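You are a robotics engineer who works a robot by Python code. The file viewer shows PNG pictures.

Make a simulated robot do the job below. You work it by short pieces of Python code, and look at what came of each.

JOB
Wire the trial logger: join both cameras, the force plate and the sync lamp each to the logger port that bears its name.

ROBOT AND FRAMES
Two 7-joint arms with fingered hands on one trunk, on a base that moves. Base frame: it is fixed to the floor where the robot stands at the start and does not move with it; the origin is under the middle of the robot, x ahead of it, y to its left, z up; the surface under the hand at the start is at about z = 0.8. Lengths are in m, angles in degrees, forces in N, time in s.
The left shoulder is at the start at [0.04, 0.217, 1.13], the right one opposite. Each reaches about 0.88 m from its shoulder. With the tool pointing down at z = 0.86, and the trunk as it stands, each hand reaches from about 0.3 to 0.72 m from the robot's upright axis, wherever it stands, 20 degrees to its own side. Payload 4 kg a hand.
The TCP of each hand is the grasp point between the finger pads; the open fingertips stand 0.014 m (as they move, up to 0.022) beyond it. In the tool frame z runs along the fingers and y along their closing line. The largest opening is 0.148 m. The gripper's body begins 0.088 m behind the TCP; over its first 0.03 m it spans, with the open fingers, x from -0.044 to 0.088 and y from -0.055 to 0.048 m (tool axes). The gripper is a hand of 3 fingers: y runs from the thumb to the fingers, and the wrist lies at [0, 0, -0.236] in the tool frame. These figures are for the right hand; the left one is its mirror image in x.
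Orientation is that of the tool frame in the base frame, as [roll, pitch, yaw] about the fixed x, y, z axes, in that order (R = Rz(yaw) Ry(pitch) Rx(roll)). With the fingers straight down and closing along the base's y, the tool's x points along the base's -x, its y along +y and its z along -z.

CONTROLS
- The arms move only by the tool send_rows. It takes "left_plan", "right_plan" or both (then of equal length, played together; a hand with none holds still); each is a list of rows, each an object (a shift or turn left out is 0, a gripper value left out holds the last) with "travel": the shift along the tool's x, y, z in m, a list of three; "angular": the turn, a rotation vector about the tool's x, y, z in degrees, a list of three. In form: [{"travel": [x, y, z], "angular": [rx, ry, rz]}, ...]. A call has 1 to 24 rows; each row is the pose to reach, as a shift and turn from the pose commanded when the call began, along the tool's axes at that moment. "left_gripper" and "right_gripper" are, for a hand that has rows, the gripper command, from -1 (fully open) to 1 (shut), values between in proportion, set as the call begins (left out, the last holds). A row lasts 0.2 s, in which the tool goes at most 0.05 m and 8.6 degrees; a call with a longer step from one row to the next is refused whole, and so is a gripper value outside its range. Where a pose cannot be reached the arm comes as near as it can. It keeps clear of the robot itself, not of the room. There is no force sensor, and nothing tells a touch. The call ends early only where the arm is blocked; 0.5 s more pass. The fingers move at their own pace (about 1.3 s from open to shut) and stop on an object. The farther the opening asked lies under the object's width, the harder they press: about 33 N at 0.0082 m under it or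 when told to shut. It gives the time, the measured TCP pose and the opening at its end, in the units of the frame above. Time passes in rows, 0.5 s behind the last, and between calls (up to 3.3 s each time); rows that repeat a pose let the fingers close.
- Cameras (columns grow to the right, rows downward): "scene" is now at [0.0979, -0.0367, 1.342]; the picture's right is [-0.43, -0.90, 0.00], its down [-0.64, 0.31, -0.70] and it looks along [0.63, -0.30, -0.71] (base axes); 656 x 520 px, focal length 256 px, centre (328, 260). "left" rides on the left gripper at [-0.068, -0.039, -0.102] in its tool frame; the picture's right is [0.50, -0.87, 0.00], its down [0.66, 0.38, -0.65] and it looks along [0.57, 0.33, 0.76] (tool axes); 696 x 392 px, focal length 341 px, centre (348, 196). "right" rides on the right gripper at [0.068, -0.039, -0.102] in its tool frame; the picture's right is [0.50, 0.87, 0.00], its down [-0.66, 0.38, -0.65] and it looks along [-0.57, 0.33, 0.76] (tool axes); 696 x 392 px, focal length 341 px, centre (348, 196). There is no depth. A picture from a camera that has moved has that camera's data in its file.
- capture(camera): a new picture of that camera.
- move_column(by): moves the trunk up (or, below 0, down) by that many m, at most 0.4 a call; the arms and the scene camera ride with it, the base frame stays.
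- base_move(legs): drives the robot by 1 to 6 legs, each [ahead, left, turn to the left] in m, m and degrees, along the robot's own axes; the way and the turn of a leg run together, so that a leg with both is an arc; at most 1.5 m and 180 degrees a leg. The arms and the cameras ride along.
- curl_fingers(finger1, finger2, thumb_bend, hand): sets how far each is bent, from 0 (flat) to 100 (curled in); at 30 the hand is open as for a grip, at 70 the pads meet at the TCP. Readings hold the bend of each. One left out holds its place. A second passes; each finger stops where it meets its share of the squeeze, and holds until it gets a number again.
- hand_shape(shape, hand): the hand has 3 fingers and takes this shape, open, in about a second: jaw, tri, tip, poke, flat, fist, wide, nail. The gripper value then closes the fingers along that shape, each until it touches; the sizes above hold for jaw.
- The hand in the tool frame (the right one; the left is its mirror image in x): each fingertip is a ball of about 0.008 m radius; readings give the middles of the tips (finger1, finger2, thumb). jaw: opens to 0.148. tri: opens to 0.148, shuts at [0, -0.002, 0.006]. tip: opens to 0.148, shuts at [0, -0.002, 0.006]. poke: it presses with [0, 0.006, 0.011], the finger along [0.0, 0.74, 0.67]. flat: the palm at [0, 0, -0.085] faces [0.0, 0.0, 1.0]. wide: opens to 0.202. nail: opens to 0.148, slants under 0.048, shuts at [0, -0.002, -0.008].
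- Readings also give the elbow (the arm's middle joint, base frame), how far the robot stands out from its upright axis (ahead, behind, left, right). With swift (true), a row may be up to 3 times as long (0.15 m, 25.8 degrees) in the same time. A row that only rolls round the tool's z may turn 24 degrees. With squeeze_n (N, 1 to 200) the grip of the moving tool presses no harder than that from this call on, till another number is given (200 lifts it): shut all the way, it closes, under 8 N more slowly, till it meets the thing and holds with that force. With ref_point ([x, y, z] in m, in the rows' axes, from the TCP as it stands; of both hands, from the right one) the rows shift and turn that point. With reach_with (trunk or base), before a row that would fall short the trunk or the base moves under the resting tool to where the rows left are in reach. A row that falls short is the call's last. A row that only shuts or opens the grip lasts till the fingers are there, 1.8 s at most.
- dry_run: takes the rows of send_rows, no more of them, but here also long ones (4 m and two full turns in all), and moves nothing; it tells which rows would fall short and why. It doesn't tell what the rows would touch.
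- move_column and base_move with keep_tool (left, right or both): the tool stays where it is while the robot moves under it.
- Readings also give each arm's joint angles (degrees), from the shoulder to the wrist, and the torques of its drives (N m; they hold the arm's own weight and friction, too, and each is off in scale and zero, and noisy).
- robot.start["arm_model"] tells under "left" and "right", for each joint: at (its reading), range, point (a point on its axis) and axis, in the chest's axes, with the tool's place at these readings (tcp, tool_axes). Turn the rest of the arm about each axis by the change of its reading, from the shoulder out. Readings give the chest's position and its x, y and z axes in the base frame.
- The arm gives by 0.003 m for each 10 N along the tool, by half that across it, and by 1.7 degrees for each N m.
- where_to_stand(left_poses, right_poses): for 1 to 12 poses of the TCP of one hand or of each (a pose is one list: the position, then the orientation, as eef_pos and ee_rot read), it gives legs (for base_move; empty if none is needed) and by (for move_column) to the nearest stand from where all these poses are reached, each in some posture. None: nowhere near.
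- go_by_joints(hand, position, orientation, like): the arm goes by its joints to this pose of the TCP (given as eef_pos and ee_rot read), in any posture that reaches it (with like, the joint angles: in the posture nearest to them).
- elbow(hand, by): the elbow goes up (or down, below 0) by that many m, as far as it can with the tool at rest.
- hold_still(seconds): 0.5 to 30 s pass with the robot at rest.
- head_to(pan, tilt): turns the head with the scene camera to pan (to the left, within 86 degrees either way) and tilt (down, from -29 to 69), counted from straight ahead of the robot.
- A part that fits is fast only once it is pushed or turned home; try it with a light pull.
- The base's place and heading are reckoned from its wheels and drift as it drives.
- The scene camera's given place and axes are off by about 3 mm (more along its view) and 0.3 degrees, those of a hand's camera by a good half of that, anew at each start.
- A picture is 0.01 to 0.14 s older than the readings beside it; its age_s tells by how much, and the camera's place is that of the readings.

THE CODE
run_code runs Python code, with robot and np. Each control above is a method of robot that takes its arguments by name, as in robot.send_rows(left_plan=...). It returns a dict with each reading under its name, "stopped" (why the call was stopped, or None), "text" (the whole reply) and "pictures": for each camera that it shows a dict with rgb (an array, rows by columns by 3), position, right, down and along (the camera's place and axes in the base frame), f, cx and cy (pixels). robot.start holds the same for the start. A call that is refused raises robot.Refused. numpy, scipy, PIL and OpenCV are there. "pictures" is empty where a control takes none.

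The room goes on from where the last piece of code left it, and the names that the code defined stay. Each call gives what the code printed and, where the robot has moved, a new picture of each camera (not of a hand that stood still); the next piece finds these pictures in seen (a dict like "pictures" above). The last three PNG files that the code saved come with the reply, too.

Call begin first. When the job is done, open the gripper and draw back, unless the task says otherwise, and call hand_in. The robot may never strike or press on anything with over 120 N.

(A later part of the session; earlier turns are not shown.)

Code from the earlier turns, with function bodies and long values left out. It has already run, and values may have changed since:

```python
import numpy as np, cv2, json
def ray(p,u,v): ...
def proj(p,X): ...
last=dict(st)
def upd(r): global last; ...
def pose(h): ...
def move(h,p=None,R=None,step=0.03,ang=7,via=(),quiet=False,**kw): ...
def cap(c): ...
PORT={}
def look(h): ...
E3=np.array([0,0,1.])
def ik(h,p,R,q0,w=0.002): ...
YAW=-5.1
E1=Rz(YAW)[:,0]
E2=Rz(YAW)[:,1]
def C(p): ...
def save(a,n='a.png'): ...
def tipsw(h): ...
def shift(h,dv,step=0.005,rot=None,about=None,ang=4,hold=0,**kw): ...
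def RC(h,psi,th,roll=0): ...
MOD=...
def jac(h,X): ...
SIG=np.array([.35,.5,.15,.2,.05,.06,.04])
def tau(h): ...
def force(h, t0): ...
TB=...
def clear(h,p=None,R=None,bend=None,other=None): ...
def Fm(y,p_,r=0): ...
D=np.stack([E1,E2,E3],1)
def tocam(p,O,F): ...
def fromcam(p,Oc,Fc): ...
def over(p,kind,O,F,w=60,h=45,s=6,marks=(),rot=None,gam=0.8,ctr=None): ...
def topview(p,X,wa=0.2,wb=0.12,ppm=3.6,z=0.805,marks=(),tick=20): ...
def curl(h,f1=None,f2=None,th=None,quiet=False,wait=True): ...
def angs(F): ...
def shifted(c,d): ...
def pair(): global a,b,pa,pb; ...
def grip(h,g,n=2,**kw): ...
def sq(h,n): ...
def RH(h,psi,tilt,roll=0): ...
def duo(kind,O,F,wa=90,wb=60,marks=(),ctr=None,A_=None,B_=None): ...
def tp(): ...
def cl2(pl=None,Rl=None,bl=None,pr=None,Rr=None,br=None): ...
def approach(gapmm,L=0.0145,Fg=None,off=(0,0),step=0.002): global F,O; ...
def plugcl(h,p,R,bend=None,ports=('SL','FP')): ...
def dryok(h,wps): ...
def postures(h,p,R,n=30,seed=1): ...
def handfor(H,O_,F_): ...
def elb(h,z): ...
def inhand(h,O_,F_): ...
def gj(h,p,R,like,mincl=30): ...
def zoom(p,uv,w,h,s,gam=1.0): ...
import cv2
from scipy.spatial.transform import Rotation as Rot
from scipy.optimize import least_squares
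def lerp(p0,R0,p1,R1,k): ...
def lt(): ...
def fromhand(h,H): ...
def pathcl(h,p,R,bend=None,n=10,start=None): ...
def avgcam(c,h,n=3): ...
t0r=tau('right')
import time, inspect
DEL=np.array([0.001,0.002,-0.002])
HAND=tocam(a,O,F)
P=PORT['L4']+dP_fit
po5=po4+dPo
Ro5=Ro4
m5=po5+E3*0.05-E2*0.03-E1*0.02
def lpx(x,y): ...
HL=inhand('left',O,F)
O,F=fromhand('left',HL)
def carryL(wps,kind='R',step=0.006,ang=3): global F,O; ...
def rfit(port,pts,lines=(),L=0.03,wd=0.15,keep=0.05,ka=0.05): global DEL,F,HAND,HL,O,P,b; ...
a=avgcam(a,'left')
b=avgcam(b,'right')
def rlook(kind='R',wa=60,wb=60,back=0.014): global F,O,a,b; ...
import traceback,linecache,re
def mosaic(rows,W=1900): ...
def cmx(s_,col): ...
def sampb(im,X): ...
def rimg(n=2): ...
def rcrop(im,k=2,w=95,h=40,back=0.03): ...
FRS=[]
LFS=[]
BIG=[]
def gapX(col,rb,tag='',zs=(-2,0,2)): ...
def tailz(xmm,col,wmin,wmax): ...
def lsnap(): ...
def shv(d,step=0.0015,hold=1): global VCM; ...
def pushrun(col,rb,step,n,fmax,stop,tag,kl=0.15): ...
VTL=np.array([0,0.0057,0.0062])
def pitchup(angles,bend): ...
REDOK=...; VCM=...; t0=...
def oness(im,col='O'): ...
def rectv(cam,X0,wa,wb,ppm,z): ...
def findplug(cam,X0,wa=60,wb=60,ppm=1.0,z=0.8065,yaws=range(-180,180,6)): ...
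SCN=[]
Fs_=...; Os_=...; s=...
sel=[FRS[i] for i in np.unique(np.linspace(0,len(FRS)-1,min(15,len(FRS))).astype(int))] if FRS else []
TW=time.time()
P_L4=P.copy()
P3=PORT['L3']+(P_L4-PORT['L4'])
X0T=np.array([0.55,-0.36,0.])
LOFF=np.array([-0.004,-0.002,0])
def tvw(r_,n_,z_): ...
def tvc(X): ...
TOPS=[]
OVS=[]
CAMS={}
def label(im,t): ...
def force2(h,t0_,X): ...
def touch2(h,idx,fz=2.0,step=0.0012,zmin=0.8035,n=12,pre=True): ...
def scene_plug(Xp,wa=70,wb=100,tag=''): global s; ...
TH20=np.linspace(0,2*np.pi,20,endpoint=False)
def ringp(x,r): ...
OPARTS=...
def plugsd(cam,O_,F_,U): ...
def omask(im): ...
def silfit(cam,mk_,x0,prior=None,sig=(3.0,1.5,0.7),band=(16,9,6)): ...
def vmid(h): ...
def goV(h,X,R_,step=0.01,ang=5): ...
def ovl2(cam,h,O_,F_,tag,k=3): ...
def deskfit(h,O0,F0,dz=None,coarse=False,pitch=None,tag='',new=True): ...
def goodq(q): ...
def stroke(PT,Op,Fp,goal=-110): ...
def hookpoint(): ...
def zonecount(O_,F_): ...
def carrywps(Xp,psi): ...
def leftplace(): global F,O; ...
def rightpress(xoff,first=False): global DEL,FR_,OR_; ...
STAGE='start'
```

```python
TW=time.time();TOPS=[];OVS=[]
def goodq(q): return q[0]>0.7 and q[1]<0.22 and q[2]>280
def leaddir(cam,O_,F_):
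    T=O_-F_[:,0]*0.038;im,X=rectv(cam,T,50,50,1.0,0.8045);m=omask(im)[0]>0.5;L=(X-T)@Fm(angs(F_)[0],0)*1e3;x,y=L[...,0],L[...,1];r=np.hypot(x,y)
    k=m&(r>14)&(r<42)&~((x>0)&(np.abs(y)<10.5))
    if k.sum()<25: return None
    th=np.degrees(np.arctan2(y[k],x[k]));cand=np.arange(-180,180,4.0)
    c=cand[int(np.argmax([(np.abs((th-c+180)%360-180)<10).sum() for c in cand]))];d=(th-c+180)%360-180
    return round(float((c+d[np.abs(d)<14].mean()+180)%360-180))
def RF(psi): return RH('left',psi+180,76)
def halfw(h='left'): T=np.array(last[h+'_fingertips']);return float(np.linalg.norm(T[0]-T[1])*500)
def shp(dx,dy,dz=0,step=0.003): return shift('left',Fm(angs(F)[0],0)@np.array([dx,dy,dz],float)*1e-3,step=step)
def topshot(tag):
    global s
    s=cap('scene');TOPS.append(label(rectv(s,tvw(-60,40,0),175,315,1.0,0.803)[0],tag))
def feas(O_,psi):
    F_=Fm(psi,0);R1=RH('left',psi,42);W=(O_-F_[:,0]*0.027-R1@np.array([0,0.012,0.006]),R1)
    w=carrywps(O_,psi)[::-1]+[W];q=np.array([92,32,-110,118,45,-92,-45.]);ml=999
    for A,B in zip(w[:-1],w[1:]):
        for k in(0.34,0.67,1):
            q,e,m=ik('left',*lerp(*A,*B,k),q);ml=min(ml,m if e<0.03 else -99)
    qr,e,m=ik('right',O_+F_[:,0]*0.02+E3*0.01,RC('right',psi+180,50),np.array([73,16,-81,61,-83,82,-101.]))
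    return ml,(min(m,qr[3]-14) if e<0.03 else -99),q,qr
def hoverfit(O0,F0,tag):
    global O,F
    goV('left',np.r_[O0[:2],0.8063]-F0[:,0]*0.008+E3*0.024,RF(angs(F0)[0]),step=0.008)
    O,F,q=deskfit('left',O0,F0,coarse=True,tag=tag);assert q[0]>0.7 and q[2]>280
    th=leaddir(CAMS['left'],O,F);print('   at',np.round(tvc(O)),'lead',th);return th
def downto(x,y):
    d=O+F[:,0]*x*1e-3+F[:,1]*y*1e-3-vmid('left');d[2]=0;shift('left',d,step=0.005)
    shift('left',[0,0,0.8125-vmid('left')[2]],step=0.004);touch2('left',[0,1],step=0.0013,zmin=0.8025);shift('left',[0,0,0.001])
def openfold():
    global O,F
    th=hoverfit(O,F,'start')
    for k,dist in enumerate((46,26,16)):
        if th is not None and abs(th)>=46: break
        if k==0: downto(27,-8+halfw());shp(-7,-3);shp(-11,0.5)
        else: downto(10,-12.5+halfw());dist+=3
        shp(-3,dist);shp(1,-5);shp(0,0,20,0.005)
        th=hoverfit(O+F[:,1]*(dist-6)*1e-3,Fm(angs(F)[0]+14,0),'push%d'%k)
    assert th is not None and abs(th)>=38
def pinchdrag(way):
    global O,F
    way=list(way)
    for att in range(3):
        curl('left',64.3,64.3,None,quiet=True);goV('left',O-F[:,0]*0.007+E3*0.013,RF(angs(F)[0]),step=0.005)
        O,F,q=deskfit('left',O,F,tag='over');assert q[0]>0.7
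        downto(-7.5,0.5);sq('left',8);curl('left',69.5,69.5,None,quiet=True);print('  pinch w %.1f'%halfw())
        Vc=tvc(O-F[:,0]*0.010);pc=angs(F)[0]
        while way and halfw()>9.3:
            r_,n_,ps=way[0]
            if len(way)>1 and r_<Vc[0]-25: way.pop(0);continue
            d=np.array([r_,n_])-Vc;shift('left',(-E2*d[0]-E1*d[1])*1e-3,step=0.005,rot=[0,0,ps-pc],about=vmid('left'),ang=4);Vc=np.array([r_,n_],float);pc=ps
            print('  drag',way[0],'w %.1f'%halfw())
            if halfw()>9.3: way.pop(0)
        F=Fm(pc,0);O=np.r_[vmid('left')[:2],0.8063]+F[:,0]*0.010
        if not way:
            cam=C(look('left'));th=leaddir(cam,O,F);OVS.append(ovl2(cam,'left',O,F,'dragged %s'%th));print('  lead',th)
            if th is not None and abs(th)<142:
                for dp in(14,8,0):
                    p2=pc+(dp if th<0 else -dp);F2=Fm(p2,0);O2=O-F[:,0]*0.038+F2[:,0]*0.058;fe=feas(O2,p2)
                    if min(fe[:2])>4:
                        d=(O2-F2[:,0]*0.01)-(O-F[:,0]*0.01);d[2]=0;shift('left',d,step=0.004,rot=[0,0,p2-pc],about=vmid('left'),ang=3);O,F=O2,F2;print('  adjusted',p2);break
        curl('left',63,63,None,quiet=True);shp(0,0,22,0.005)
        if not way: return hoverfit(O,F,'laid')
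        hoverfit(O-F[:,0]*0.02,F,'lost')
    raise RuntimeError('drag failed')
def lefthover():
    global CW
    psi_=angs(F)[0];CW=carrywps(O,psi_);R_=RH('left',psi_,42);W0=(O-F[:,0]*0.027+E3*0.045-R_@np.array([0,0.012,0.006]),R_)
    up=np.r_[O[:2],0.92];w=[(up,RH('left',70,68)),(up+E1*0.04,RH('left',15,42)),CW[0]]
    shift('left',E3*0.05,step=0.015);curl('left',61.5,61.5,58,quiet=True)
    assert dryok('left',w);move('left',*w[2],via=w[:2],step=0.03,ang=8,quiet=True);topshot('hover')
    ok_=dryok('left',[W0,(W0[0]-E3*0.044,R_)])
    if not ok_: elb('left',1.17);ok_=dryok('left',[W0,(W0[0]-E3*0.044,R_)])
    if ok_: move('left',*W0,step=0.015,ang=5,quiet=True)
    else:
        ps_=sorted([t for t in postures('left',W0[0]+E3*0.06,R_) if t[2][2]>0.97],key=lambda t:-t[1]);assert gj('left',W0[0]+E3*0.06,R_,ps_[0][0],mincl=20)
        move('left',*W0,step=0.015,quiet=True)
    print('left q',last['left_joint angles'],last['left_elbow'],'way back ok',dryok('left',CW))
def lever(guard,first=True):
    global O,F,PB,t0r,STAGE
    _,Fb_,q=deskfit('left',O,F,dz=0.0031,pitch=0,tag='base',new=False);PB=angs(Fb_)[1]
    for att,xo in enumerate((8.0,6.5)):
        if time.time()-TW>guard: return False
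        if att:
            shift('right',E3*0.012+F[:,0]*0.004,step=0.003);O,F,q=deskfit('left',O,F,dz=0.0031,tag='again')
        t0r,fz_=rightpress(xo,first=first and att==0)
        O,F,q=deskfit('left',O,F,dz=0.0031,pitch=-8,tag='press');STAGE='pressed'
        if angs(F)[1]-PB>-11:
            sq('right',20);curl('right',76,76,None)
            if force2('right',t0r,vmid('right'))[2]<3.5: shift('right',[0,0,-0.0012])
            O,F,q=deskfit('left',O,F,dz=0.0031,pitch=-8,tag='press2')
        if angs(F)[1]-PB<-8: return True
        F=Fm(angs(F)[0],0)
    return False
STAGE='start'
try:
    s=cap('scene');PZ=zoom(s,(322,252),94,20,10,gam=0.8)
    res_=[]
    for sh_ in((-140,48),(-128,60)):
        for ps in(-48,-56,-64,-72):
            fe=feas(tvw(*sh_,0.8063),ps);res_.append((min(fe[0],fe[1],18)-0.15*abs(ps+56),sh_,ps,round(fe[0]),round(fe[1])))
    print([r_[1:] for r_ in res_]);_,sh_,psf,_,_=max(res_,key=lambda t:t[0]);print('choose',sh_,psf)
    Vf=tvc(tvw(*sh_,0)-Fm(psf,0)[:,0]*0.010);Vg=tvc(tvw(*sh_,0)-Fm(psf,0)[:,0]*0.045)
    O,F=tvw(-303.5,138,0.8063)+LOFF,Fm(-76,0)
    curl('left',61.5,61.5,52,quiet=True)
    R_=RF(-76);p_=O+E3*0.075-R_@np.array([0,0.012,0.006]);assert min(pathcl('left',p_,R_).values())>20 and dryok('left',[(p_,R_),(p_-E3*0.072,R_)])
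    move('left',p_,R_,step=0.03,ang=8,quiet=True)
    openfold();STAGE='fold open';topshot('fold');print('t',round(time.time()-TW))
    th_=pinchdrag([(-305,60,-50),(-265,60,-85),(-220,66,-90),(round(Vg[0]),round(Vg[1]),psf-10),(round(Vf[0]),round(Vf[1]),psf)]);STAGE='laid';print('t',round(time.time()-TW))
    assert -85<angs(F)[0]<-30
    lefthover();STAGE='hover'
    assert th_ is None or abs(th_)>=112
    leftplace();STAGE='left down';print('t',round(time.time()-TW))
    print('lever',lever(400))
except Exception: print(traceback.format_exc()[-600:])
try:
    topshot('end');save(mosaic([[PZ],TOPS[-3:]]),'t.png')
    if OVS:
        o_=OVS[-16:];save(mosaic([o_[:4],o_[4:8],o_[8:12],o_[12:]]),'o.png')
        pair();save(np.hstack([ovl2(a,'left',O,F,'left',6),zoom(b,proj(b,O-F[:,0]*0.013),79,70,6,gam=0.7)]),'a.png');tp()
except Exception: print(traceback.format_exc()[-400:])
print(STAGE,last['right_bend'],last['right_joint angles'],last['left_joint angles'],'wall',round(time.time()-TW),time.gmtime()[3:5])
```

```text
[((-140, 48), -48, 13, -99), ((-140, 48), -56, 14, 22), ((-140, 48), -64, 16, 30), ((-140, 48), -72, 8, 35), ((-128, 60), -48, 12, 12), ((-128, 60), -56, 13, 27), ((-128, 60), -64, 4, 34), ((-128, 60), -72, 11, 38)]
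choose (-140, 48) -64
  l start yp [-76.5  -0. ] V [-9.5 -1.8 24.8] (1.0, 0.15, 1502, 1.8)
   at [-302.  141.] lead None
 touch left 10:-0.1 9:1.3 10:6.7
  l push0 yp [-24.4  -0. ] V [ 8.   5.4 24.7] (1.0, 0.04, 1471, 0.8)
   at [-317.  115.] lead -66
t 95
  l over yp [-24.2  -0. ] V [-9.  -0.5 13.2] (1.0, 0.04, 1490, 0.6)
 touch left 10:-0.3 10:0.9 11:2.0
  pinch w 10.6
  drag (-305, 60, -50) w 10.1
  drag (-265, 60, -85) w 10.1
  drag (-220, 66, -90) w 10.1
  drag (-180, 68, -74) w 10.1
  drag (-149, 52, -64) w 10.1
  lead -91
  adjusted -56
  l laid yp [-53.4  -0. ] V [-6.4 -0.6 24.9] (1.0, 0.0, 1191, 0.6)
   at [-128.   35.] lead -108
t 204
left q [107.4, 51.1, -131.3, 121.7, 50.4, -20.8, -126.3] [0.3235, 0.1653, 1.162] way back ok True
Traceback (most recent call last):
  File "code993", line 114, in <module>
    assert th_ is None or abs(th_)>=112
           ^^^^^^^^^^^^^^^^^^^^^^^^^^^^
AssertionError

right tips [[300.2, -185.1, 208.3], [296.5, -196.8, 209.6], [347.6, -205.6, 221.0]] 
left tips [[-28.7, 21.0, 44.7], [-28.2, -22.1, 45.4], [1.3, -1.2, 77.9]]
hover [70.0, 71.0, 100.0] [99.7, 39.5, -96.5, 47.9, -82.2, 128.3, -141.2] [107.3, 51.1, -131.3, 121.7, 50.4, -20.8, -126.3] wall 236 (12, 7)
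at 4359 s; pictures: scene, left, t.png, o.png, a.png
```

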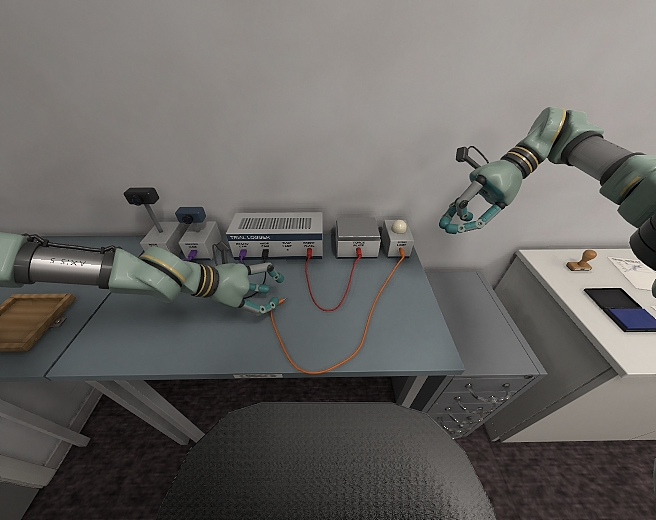

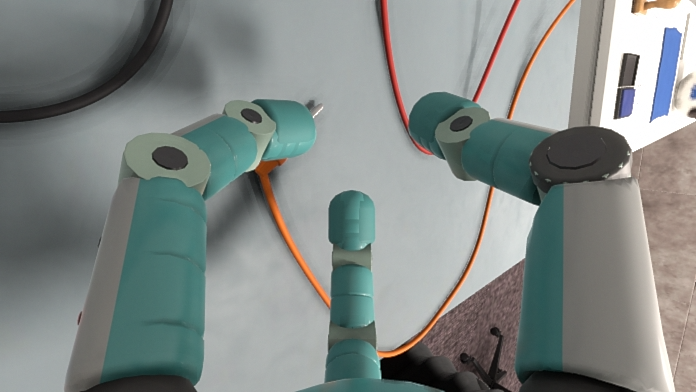

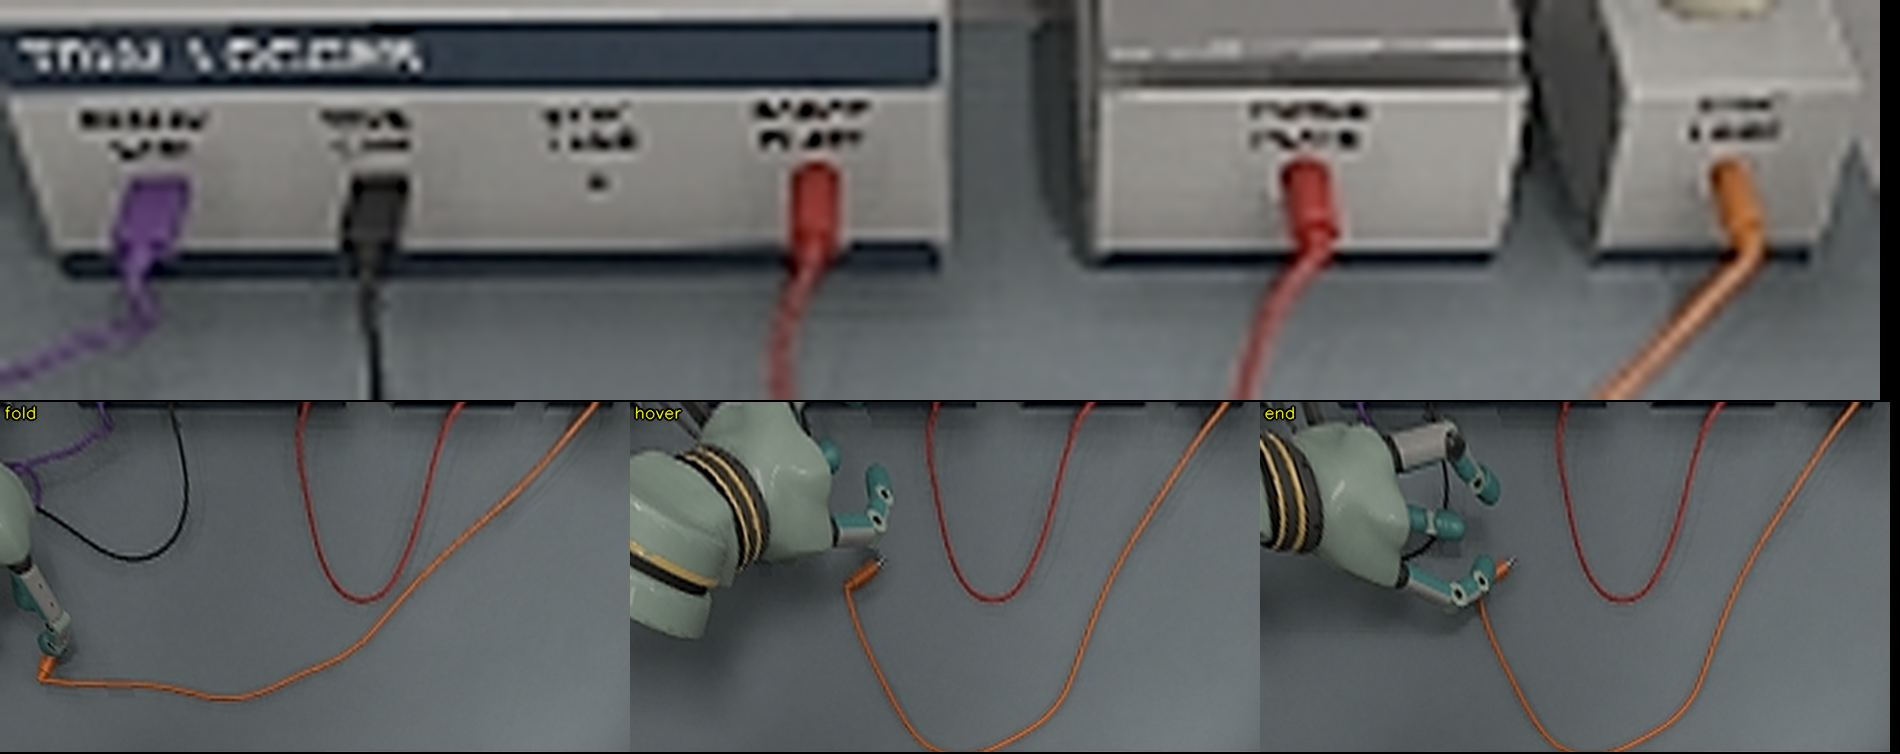

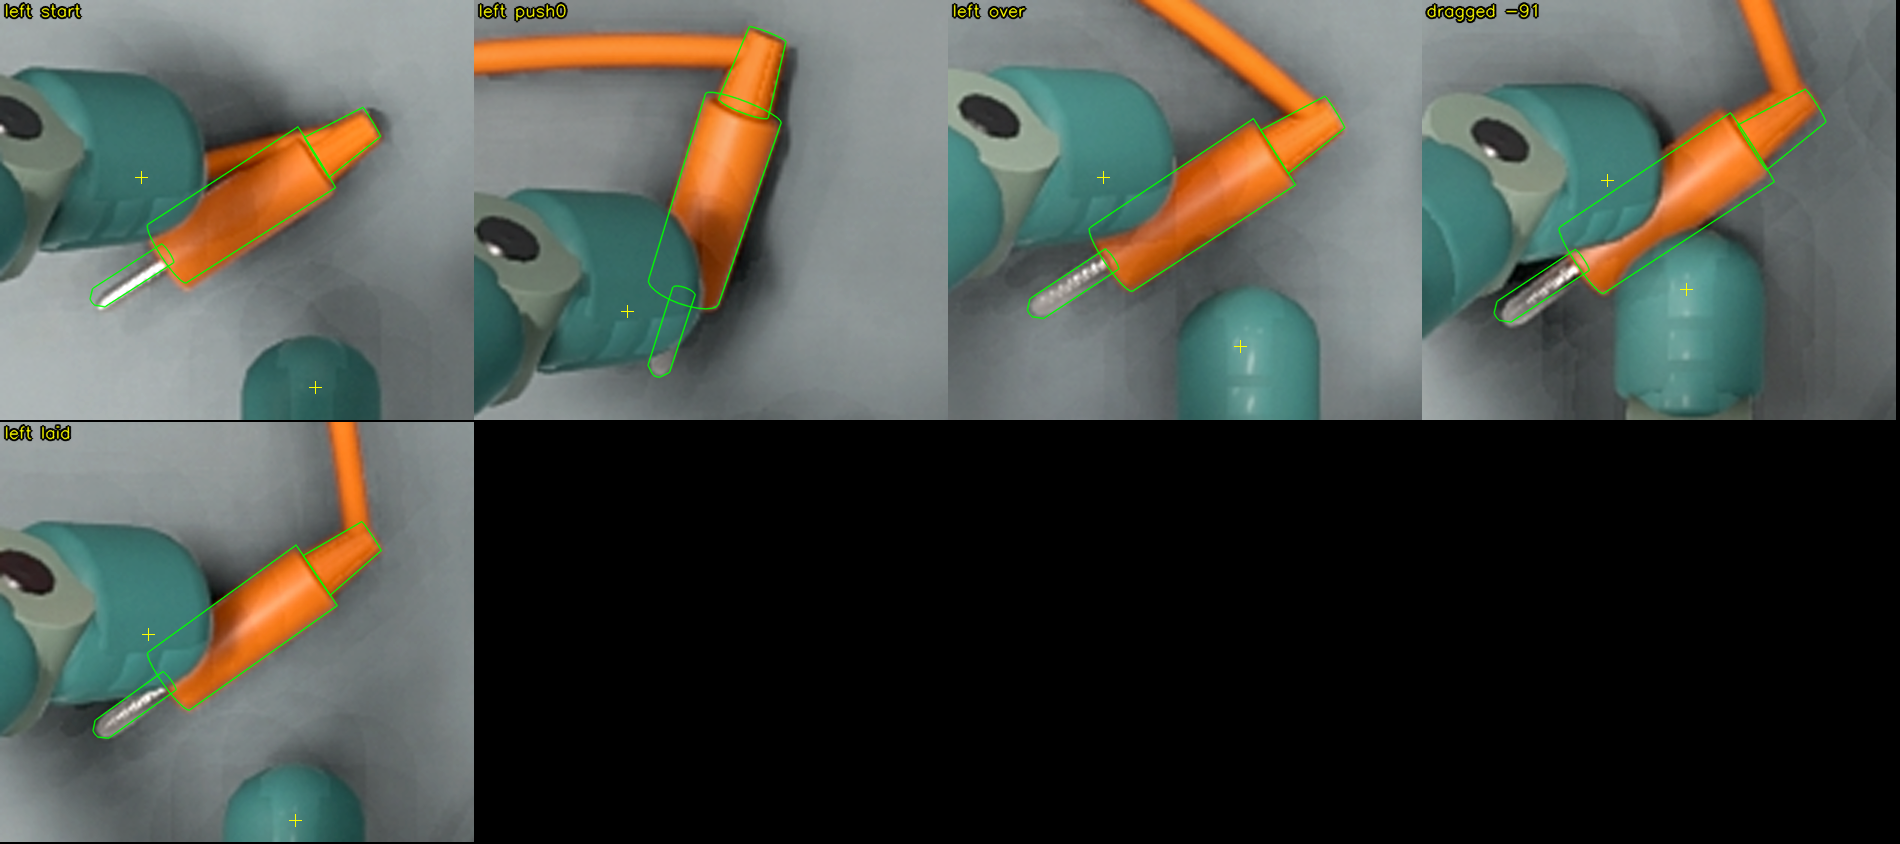

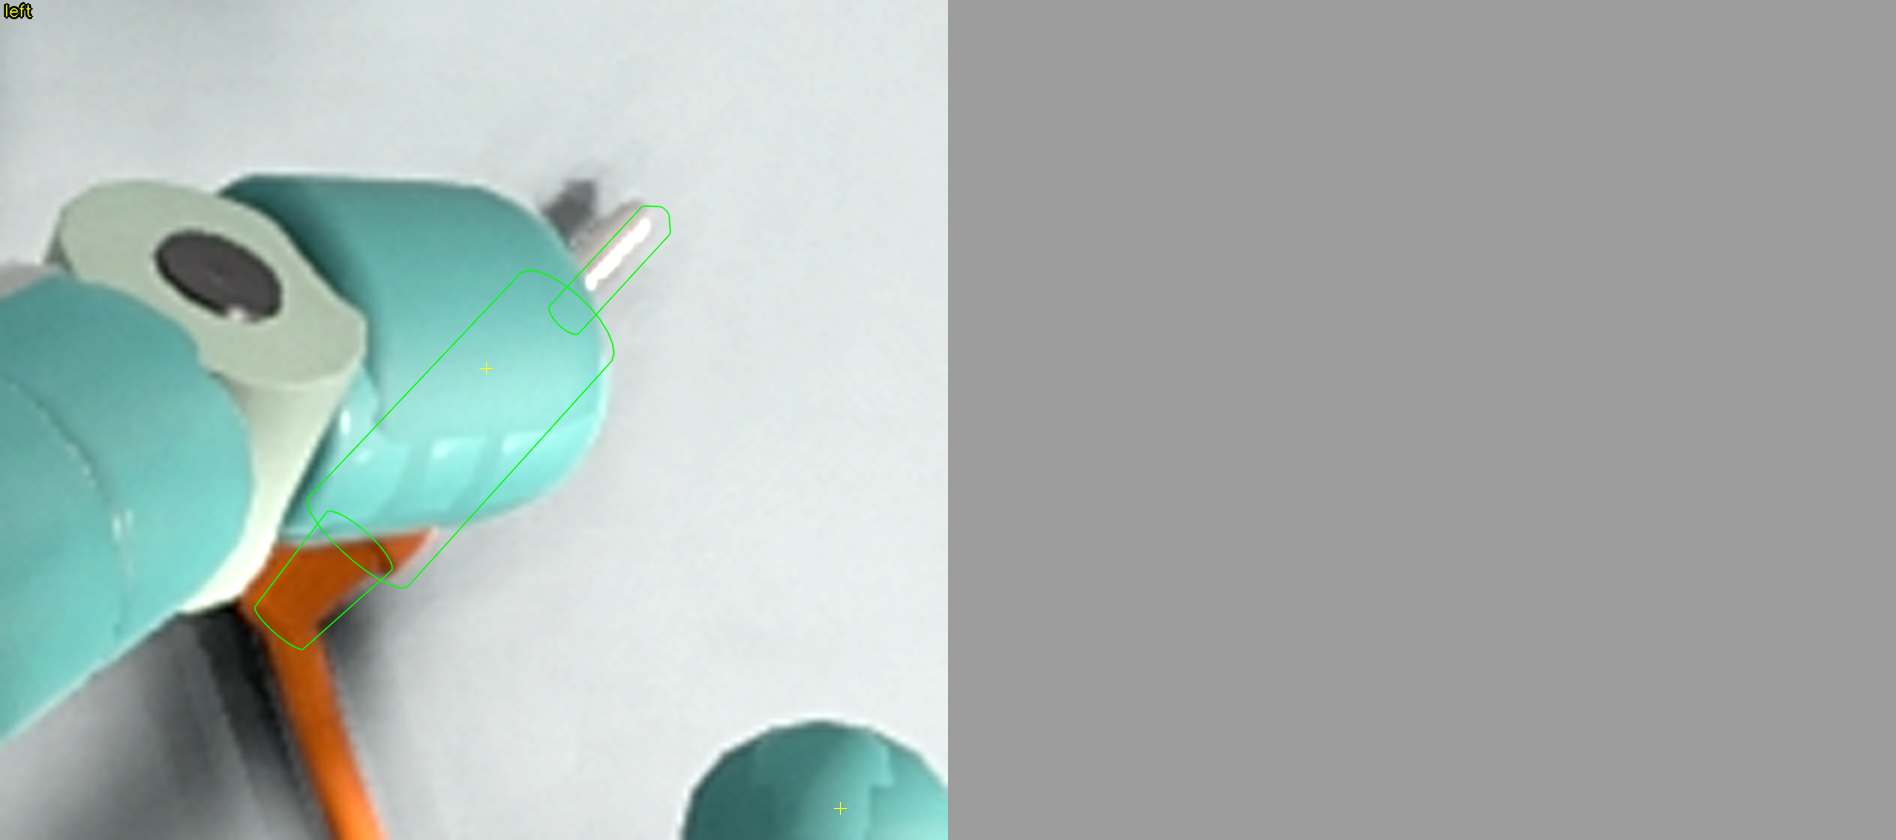

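```python
TW=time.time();TOPS=[];OVS=[];SNAP=[];DEL_OBS=DEL.copy();LPI=47;LPIN=0.0142
def feas2(O_,psi):
    F_=Fm(psi,0);q,e,ml=ik('left',O_-F_[:,0]*0.042+E3*0.008,RH('left',psi,LPI),np.array(last['left_joint angles'],float));ml=ml if e<0.03 else -99
    qr,e,m=ik('right',O_+F_[:,0]*0.033+E3*0.018,RC('right',psi+180,53),np.array([73,16,-81,61,-83,82,-101.]))
    return round(ml),round(min(m,qr[3]-18) if e<0.03 else -99)
def downto(x,y,z0=0.8125):
    d=O+F[:,0]*x*1e-3+F[:,1]*y*1e-3-vmid('left');d[2]=0;shift('left',d,step=0.004)
    if vmid('left')[2]>z0+0.001: shift('left',[0,0,z0-vmid('left')[2]],step=0.004)
    touch2('left',[0,1],fz=2.4,step=0.0011,zmin=0.8025);shift('left',[0,0,0.0008])
def snap2(tag):
    SNAP.append(label(np.vstack([zoom(cap('left'),(350,148),52,55,3,gam=0.75),zoom(cap('right'),(320,112),52,55,3,gam=0.75)]),tag+' w%.1f'%halfw()))
def relocate(sh_,psf):
    global O,F
    goV('left',np.r_[O[:2],0.8063]-F[:,0]*0.014+E3*0.018,RH('left',angs(F)[0],LPI),step=0.008)
    O,F,q=deskfit('left',O,F,coarse=True,tag='hover');assert q[0]>0.7 and q[2]>280
    curl('left',64.2,64.2,58,quiet=True);downto(-14,0);sq('left',8);curl('left',69.3,69.3,None,quiet=True);print('  pinch w %.1f'%halfw())
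    Vc=O-F[:,0]*0.012;pc=angs(F)[0];Ff=Fm(psf,0);Of=tvw(*sh_,0.8063)
    for back in(0.030,0.012):
        d=Of-Ff[:,0]*back-Vc;d[2]=0;shift('left',d,step=0.004,rot=[0,0,psf-pc],about=vmid('left'),ang=3);Vc=Vc+d;pc=psf
    print('  after drag w %.1f'%halfw());curl('left',63,63,None,quiet=True)
    O,F=Of,Ff;shp(-7,0,3.5);O,F,q=deskfit('left',O,F,coarse=True,tag='moved');assert q[0]>0.7 and q[2]>280
    print('   at',np.round(tvc(O)),'lead',leaddir(CAMS['left'],O,F))
def leftready():
    global O,F
    dpsi=angs(F)[0]-(np.degrees(np.arctan2(pose('left')[1][1,2],pose('left')[1][0,2]))-YAW)
    if abs(dpsi)>3: shift('left',[0,0,0],rot=[0,0,dpsi],about=vmid('left'),ang=3)
    curl('left',None,None,64,quiet=True);downto(-28,0)
    O,F,q=deskfit('left',O,F,dz=0.0031,tag='down');assert goodq(q)
def rightpress(xoff,first=False):
    global DEL,OR_,FR_
    e1=Fm(angs(F)[0],0)[:,0];Rr=RC('right',angs(F)[0]+180,53)
    if first:
        cv_=np.mean(last['right_fingertips'][:2],0);X=O+e1*0.038+E3*0.042
        w=[(X-E2*0.08-E1*0.03+E3*0.07-Rr@cv_,Rr),(X-Rr@cv_,Rr)]
        c1,c2=pathcl('right',*w[0]),pathcl('right',*w[1],start=w[0]);assert min(list(c1.values())+list(c2.values()))>6,(c1,c2)
        assert dryok('right',w);move('right',w[1][0],Rr,via=w[:1],step=0.022,ang=7,quiet=True)
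        OR_,FR_,q=deskfit('right',O,F,coarse=True,tag='high');assert q[0]>0.6 and q[2]>200
    goV('right',OR_+e1*0.027+E3*0.017,Rr,step=0.008)
    OR_,FR_,q=deskfit('right',OR_,F,coarse=not first,tag='mid');assert goodq(q)
    shift('right',OR_+e1*0.024+E3*0.0125-vmid('right'),step=0.003)
    OR_,FR_,q=deskfit('right',OR_,FR_,tag='low');assert goodq(q)
    e=0.5*(vmid('right')-OR_)+0.5*(e1*0.024+E3*0.0125);DEL=O-OR_
    d=e1*(xoff+3)*1e-3+E3*0.0118-e;p_,R_=pose('right');c=cl2(pr=p_+d,Rr=R_),cl2(pr=p_+d-E3*0.009-e1*0.003,Rr=R_);print('  DEL',np.round(DEL*1e3,1),c[0][0],c[1][0]);assert min(c[0][0],c[1][0])>-5
    shift('right',d,step=0.003);shift('right',-e1*0.003-E3*0.003,step=0.002)
    r_=touch2('right',[0,1],fz=2.5,step=0.0014,zmin=0.8035,n=9,pre=False);snap2('press');return r_
def handfit(tag,wide=False):
    global O,F,HL,HAND,GAM
    cam=CAMS['left']=C(look('left'));O0,F0=fromhand('left',HL);T=tipsw('left');y0,p0=angs(F0)[:2];best=None
    for dp in((0,-12,12) if wide else (0,)):
        O1=O0-F0[:,0]*0.02+Fm(y0,p0+dp)[:,0]*0.02
        mk_=lambda x:(O1+x[:3]*1e-3,Fm(y0+x[3],p0+dp+x[4]))
        def prior(x):
            O_,F_=mk_(x);L=(T-O_)@F_*1e3;return np.r_[4*(np.hypot(L[:2,1],L[:2,2])-12.2),0.05*x[:3],0.04*x[3:]]
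        x,q=silfit(cam,mk_,np.zeros(5),prior=prior,sig=(4.5,1.8,0.7),band=(22,10,6));sc=q[0]-1.5*q[1]-0.01*np.abs(prior(x)[:2]).sum()+q[2]*5e-5
        if best is None or sc>best[0]: best=(sc,*mk_(x),q)
    _,O,F,q=best;HL=inhand('left',O,F);HAND=tocam(cam,O,F);GAM=float(np.degrees(np.arcsin(-pose('left')[1][2,2]))+angs(F)[1]);L=(T-O)@F*1e3
    print('  h',tag,'yp',np.round(angs(F)[:2]),'gam %.0f'%GAM,np.round(L).astype(int).tolist(),q);OVS.append(ovl2(cam,'left',O,F,tag))
    return bool(q[0]>0.8 and q[1]<0.25 and q[2]>220 and -30<L[:2,0].mean()<-8 and np.abs(np.hypot(L[:2,1],L[:2,2])-12.2).max()<3.5)
def leftchuck():
    global O,F,HL
    Fh=Fm(angs(F)[0],0);d=O-F[:,0]*0.0235-vmid('left')-Fh[:,0]*0.002;d[2]=0;shift('left',d,step=0.002)
    curl('left',65.2,65.2,None,quiet=True);O,F,q=deskfit('left',O,F,dz=0.0044,pitch=angs(F)[1],tag='near')
    d=(O-F[:,0]*0.0235-vmid('left'))@Fh*1e3;shp(np.clip(d[0]-0.7,-2.5,2.5),np.clip(d[1],-2,2),0,0.0015)
    curl('left',65.9,65.9,None,quiet=True);touch2('left',[0,1],fz=2.4,step=0.0009,n=7,pre=False);snap2('down')
    sq('left',8);curl('left',67.4,67.4,None,quiet=True);snap2('67.4');curl('left',68.4,68.4,None,quiet=True);upd(robot.hold_still(seconds=2));snap2('68.4')
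    shift('right',[0,0,0.0009]);shift('left',[0,0,0.0035],step=0.0015,rot=-9*Fh[:,1],about=vmid('left'),ang=1.5,hold=3);snap2('raised')
    F=Fm(angs(F)[0],-25);O=vmid('left')+F[:,2]*0.006+F[:,0]*0.023;HL=inhand('left',O,F);handfit('cradle',True)
    curl('left',None,None,66.6,quiet=True);curl('left',None,None,68.4,quiet=True);lt();snap2('thumb')
    shift('right',E3*0.012+Fh[:,0]*0.009,step=0.0025);snap2('let go')
    shift('left',[0,0,0.014],step=0.0015,hold=5);snap2('lift');ok=handfit('lift',True);lt()
    shift('right',-E2*0.07-E1*0.01+E3*0.07,step=0.015)
    if ok:
        shift('left',[0,0,0.016],step=0.003,hold=8);ok=handfit('lift2',True)
    return ok
def levelpitch():
    for pg in np.arange(0,-13,-1.5):
        if clear('left',*handfor(HL,P-E1*0.012,Fm(0,pg)))['desk']>=7: return float(pg)
    return -12.
def darkspot(cam,c,w,side_):
    g=cam['rgb'].astype(np.float32).mean(2)
    S=cv2.GaussianBlur(g,(0,0),sigmaX=0.8,sigmaY=3.0)-cv2.GaussianBlur(g,(0,0),sigmaX=3.5,sigmaY=3.0) if side_ else cv2.GaussianBlur(g,(0,0),2.3)-cv2.GaussianBlur(g,(0,0),7)
    u,v=int(c[0]),int(c[1]);i0,j0=max(10,v-w),max(10,u-w);sub=S[i0:v+w+1,j0:u+w+1];i,j=np.unravel_index(sub.argmin(),sub.shape);i+=i0;j+=j0
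    hw,hh=(3,8) if side_ else (7,7);T=g[i-hh:i+hh+1,j-hw:j+hw+1];bg=np.percentile(T,75);W=np.clip(bg-T-0.4*(bg-T.min()),0,None);yy,xx=np.mgrid[-hh:hh+1,-hw:hw+1]
    return np.array([j+.5+(W*xx).sum()/W.sum(),i+.5+(W*yy).sum()/W.sum()]),float(-S[i,j])
def onray(cam,u,X):
    o,d=ray(cam,*u);d=d/np.linalg.norm(d);return o+d*((X-o)@d)
def jointfit(tag,first=False,portfix=False):
    global a,b,O,F,P,HL,HAND,UB,GAM
    a=avgcam(C(look('left')),'left',2)
    if first: b=shifted(C(look('right')),DEL)
    b=avgcam(b,'right',2);O0,F0=fromcam(a,*HAND)
    ua,sa=darkspot(a,proj(a,P),15 if first else 9,False);ub,sb=darkspot(b,proj(b,P),11 if first else 3,True)
    if not portfix: UB=ub
    P=onray(a,ua,P);b=shifted(b,P-onray(b,UB,P))
    views=[(a,0.034),(b,0.020)];MK=[omask(c['rgb']) for c,_ in views];y0,p0=angs(F0)[:2]
    mk_=lambda x:(O0+x[:3]*1e-3,Fm(y0+x[3],p0+x[4]));x=np.zeros(7)
    for s_,bd in((4.5,22),(1.8,10),(0.8,6)):
        O_,F_=mk_(x);S=[]
        for (cam,xc),(m,ok) in zip(views,MK):
            c=proj(cam,O_-F_[:,0]*0.016).astype(int);jj,ii=np.meshgrid(np.arange(max(0,c[0]-80),min(696,c[0]+80)),np.arange(max(0,c[1]-80),min(392,c[1]+80)));jj=jj.ravel();ii=ii.ravel()
            U=np.stack([jj+.5,ii+.5],1);A=proj(cam,O_-F_[:,0]*xc);k=(plugsd(cam,O_,F_,U)<bd)&ok[ii,jj]&((U-A)@(proj(cam,O_)-A)>0);S.append((cam,U[k],m[ii[k],jj[k]]))
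        def res(x):
            O_,F_=mk_(x);return np.concatenate([1/(1+np.exp(np.clip((plugsd(cam,O_,F_,U)-x[5+i])/s_,-30,30)))-mv for i,(cam,U,mv) in enumerate(S)]+[3*x[5:],0.05*x[:3],0.05*x[3:5]])
        x=least_squares(res,x,max_nfev=20).x
    O,F=mk_(x);HL=inhand('left',O,F);HAND=tocam(a,O,F);qs=[];GAM=float(np.degrees(np.arcsin(-pose('left')[1][2,2]))+angs(F)[1])
    for i,(cam,U,mv) in enumerate(S):
        d=plugsd(cam,O,F,U)-x[5+i];ins=d<-1.5;out=(d>1.5)&(d<5);qs.append((round(float(mv[ins].mean()),2) if ins.any() else 0,round(float(mv[out].mean()),2) if out.any() else 1,int(ins.sum())))
    tip=(O+F[:,0]*LPIN-P)@D*1e3;print('  j',tag,'yp',np.round(angs(F)[:2],1),'gam %.0f'%GAM,'tip',np.round(tip,1),qs,'spots %.0f %.0f'%(sa,sb),np.round((tipsw('left')-O)@F*1e3).astype(int).tolist())
    OVS.extend([label(over(c,'O',O,F,w=59,h=52,s=4,rot=False,marks=[P],ctr=P-E1*0.016),tag) for c in(a,b)])
    return bool(all(q[0]>0.8 and q[1]<0.2 and q[2]>150 for q in qs) and sa>20 and sb>3),tip
def toport():
    global P,DEL,po6,m6,STAGE
    P=P3.copy();po6=po5+(P3-P_L4);m6=m5+(P3-P_L4);DEL=DEL_OBS.copy()
    curl('right',58,58,None,quiet=True);curl('right',None,None,67,quiet=True);curl('right',68,68,None,quiet=True)
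    assert min(pathcl('right',m6,Ro5).values())>8 and dryok('right',[(m6,Ro5)]);move('right',m6,Ro5,step=0.02,ang=8,quiet=True)
    O1=O.copy();ps=angs(F)[0]
    for k in range(4):
        pg=levelpitch();p1=min(-6,GAM-22)
        X,ypr=[(np.r_[O1[:2],0.858],(ps,p1)),(np.r_[(O1[:2]+(P-E1*0.06)[:2])/2,0.866],(ps/2,p1)),(P-E1*0.055+E3*0.008,(0,pg-3)),(P-E1*0.030-E3*LPIN*np.sin(np.radians(pg)),(0,pg))][k]
        p_,R_=handfor(HL,X,Fm(*ypr));c=pathcl('left',p_,R_);assert min(c.values())>3,c
        if not dryok('left',[(p_,R_)]): elb('left',1.16);assert dryok('left',[(p_,R_)])
        move('left',p_,R_,step=0.005,ang=2.5,quiet=True);assert handfit('carry%d'%k)
    STAGE='at port';print('left q',last['left_joint angles'],'cl',cl2(pr=po6,Rr=Ro5),clear('right',po6,Ro5),round(plugcl('right',po6,Ro5,ports=('L4','FP','SL'))*1e3))
    assert cl2(pr=po6,Rr=Ro5)[0]>3 and dryok('right',[(po6,Ro5)]);move('right',po6,Ro5,step=0.01,quiet=True);STAGE='observed'
    ok,tip=jointfit('far',True);assert ok and np.abs(tip[1:]).max()<12
    pg=levelpitch();approach(7,L=LPIN,Fg=Fm(0,pg));ok,tip=jointfit('7mm');assert ok and np.abs(tip[1:]).max()<4
    approach(3.5,L=LPIN,Fg=Fm(0,levelpitch()));ok,tip=jointfit('3mm',portfix=True)
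STAGE='start'
try:
    res_=[(sh_,ps,*feas2(tvw(*sh_,0.8063),ps)) for sh_ in((-120,70),(-114,84)) for ps in(-42,-46,-50,-55)];print(res_)
    good=[r_ for r_ in res_ if r_[2]>=5 and r_[3]>=3]
    sh_,psf,_,_=max(good,key=lambda r_:r_[1]-0.25*r_[0][1]) if good else max(res_,key=lambda r_:min(r_[2:]));print('choose',sh_,psf)
    relocate(sh_,psf);STAGE='moved';topshot('moved')
    leftready();STAGE='left down';print('t',round(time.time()-TW))
    assert lever(330),'no tilt';STAGE='tilted';print('t',round(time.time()-TW))
    assert leftchuck(),'not held';STAGE='held';print('t',round(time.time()-TW))
    if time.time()-TW<400: toport()
except Exception: print(traceback.format_exc()[-500:])
try:
    topshot('end');sn=SNAP[-12:];save(mosaic([sn[:6],sn[6:],TOPS[-3:]]),'t.png')
    o_=OVS if len(OVS)<=20 else OVS[-20:];save(mosaic([o_[k:k+5] for k in range(0,20,5)]),'o.png')
    if STAGE=='observed': duo('O',O,F,wa=48,wb=48,marks=[P],ctr=P-E1*0.012)
    else:
        pair();save(np.hstack([ovl2(a,'left',O,F,'left',6),zoom(b,(325,120),79,70,6,gam=0.7)]),'a.png')
except Exception: print(traceback.format_exc()[-400:])
print(STAGE,last['right_bend'],last['right_joint angles'],last['left_bend'],last['left_joint angles'],'wall',round(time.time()-TW),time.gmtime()[3:5])
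```

```text
[((-120, 70), -42, 11, -99), ((-120, 70), -46, 13, 3), ((-120, 70), -50, 15, 18), ((-120, 70), -55, 18, 30), ((-114, 84), -42, 8, 6), ((-114, 84), -46, 10, 19), ((-114, 84), -50, 12, 28), ((-114, 84), -55, 15, 33)]
choose (-114, 84) -42
  l hover yp [-52.2  -0. ] V [-13.1  -0.2  18.6] (0.98, 0.0, 1580, 1.4)
 touch left 11:-0.4 10:-0.9 9:-0.9 8:0.8 9:4.6
  pinch w 12.9
  after drag w 12.9
  l moved yp [-31.4  -0. ] V [-37.1  -6.2   4. ] (1.0, 0.0, 1734, 0.5)
   at [-113.   66.] lead -124
 touch left 8:1.8 10:2.8
  l down yp [-31.4  -0. ] V [-28.1   3.1   3.1] (1.0, 0.01, 1734, 0.9)
t 90
  l base yp [-32.1  -1.4] V [-28.    2.7   2.4] (1.0, 0.01, 1724, 0.9)
right hand would fall short: row 2 (row 2: joint 7 at its end (1 is at the shoulder); short by 0.086 m and 0.0 degrees; no clear posture reaches the last pose from here; it does with the base 0.1 m ahead and 0.0 to the left; it does with the tool turned by [14.0, -11.0, -24.0] degrees about the base axes; with reach_with the robot looks for a place from which the rows are in reach)
right fingertips at the last pose, as now bent (base frame): [[0.525, -0.259, 0.847], [0.518, -0.27, 0.848], [0.563, -0.296, 0.855]]
Traceback (most recent call last):
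  File "code994", line 135, in <module>
    assert lever(330),'no tilt';STAGE='tilted';print('t',round(time.time()-TW))
           ~~~~~^^^^^
  File "code993", line 88, in lever
    t0r,fz_=rightpress(xo,first=first and att==0)
            ~~~~~~~~~~^^^^^^^^^^^^^^^^^^^^^^^^^^^
  File "code994", line 36, in rightpress
    assert dryok('right',w);move('right',w[1][0],Rr,via=w[:1],step=0.022,ang=7,quiet=True)
           ~~~~~^^^^^^^^^^^
AssertionError

left down [70.0, 71.0, 100.0] [99.7, 39.5, -96.5, 47.8, -82.2, 128.3, -141.2] [63.0, 63.0, 64.0] [88.2, 45.9, -115.0, 135.0, 43.3, -68.4, -79.7] wall 99 (12, 16)
at 4392 s; pictures: scene, left, t.png, o.png, a.png
```

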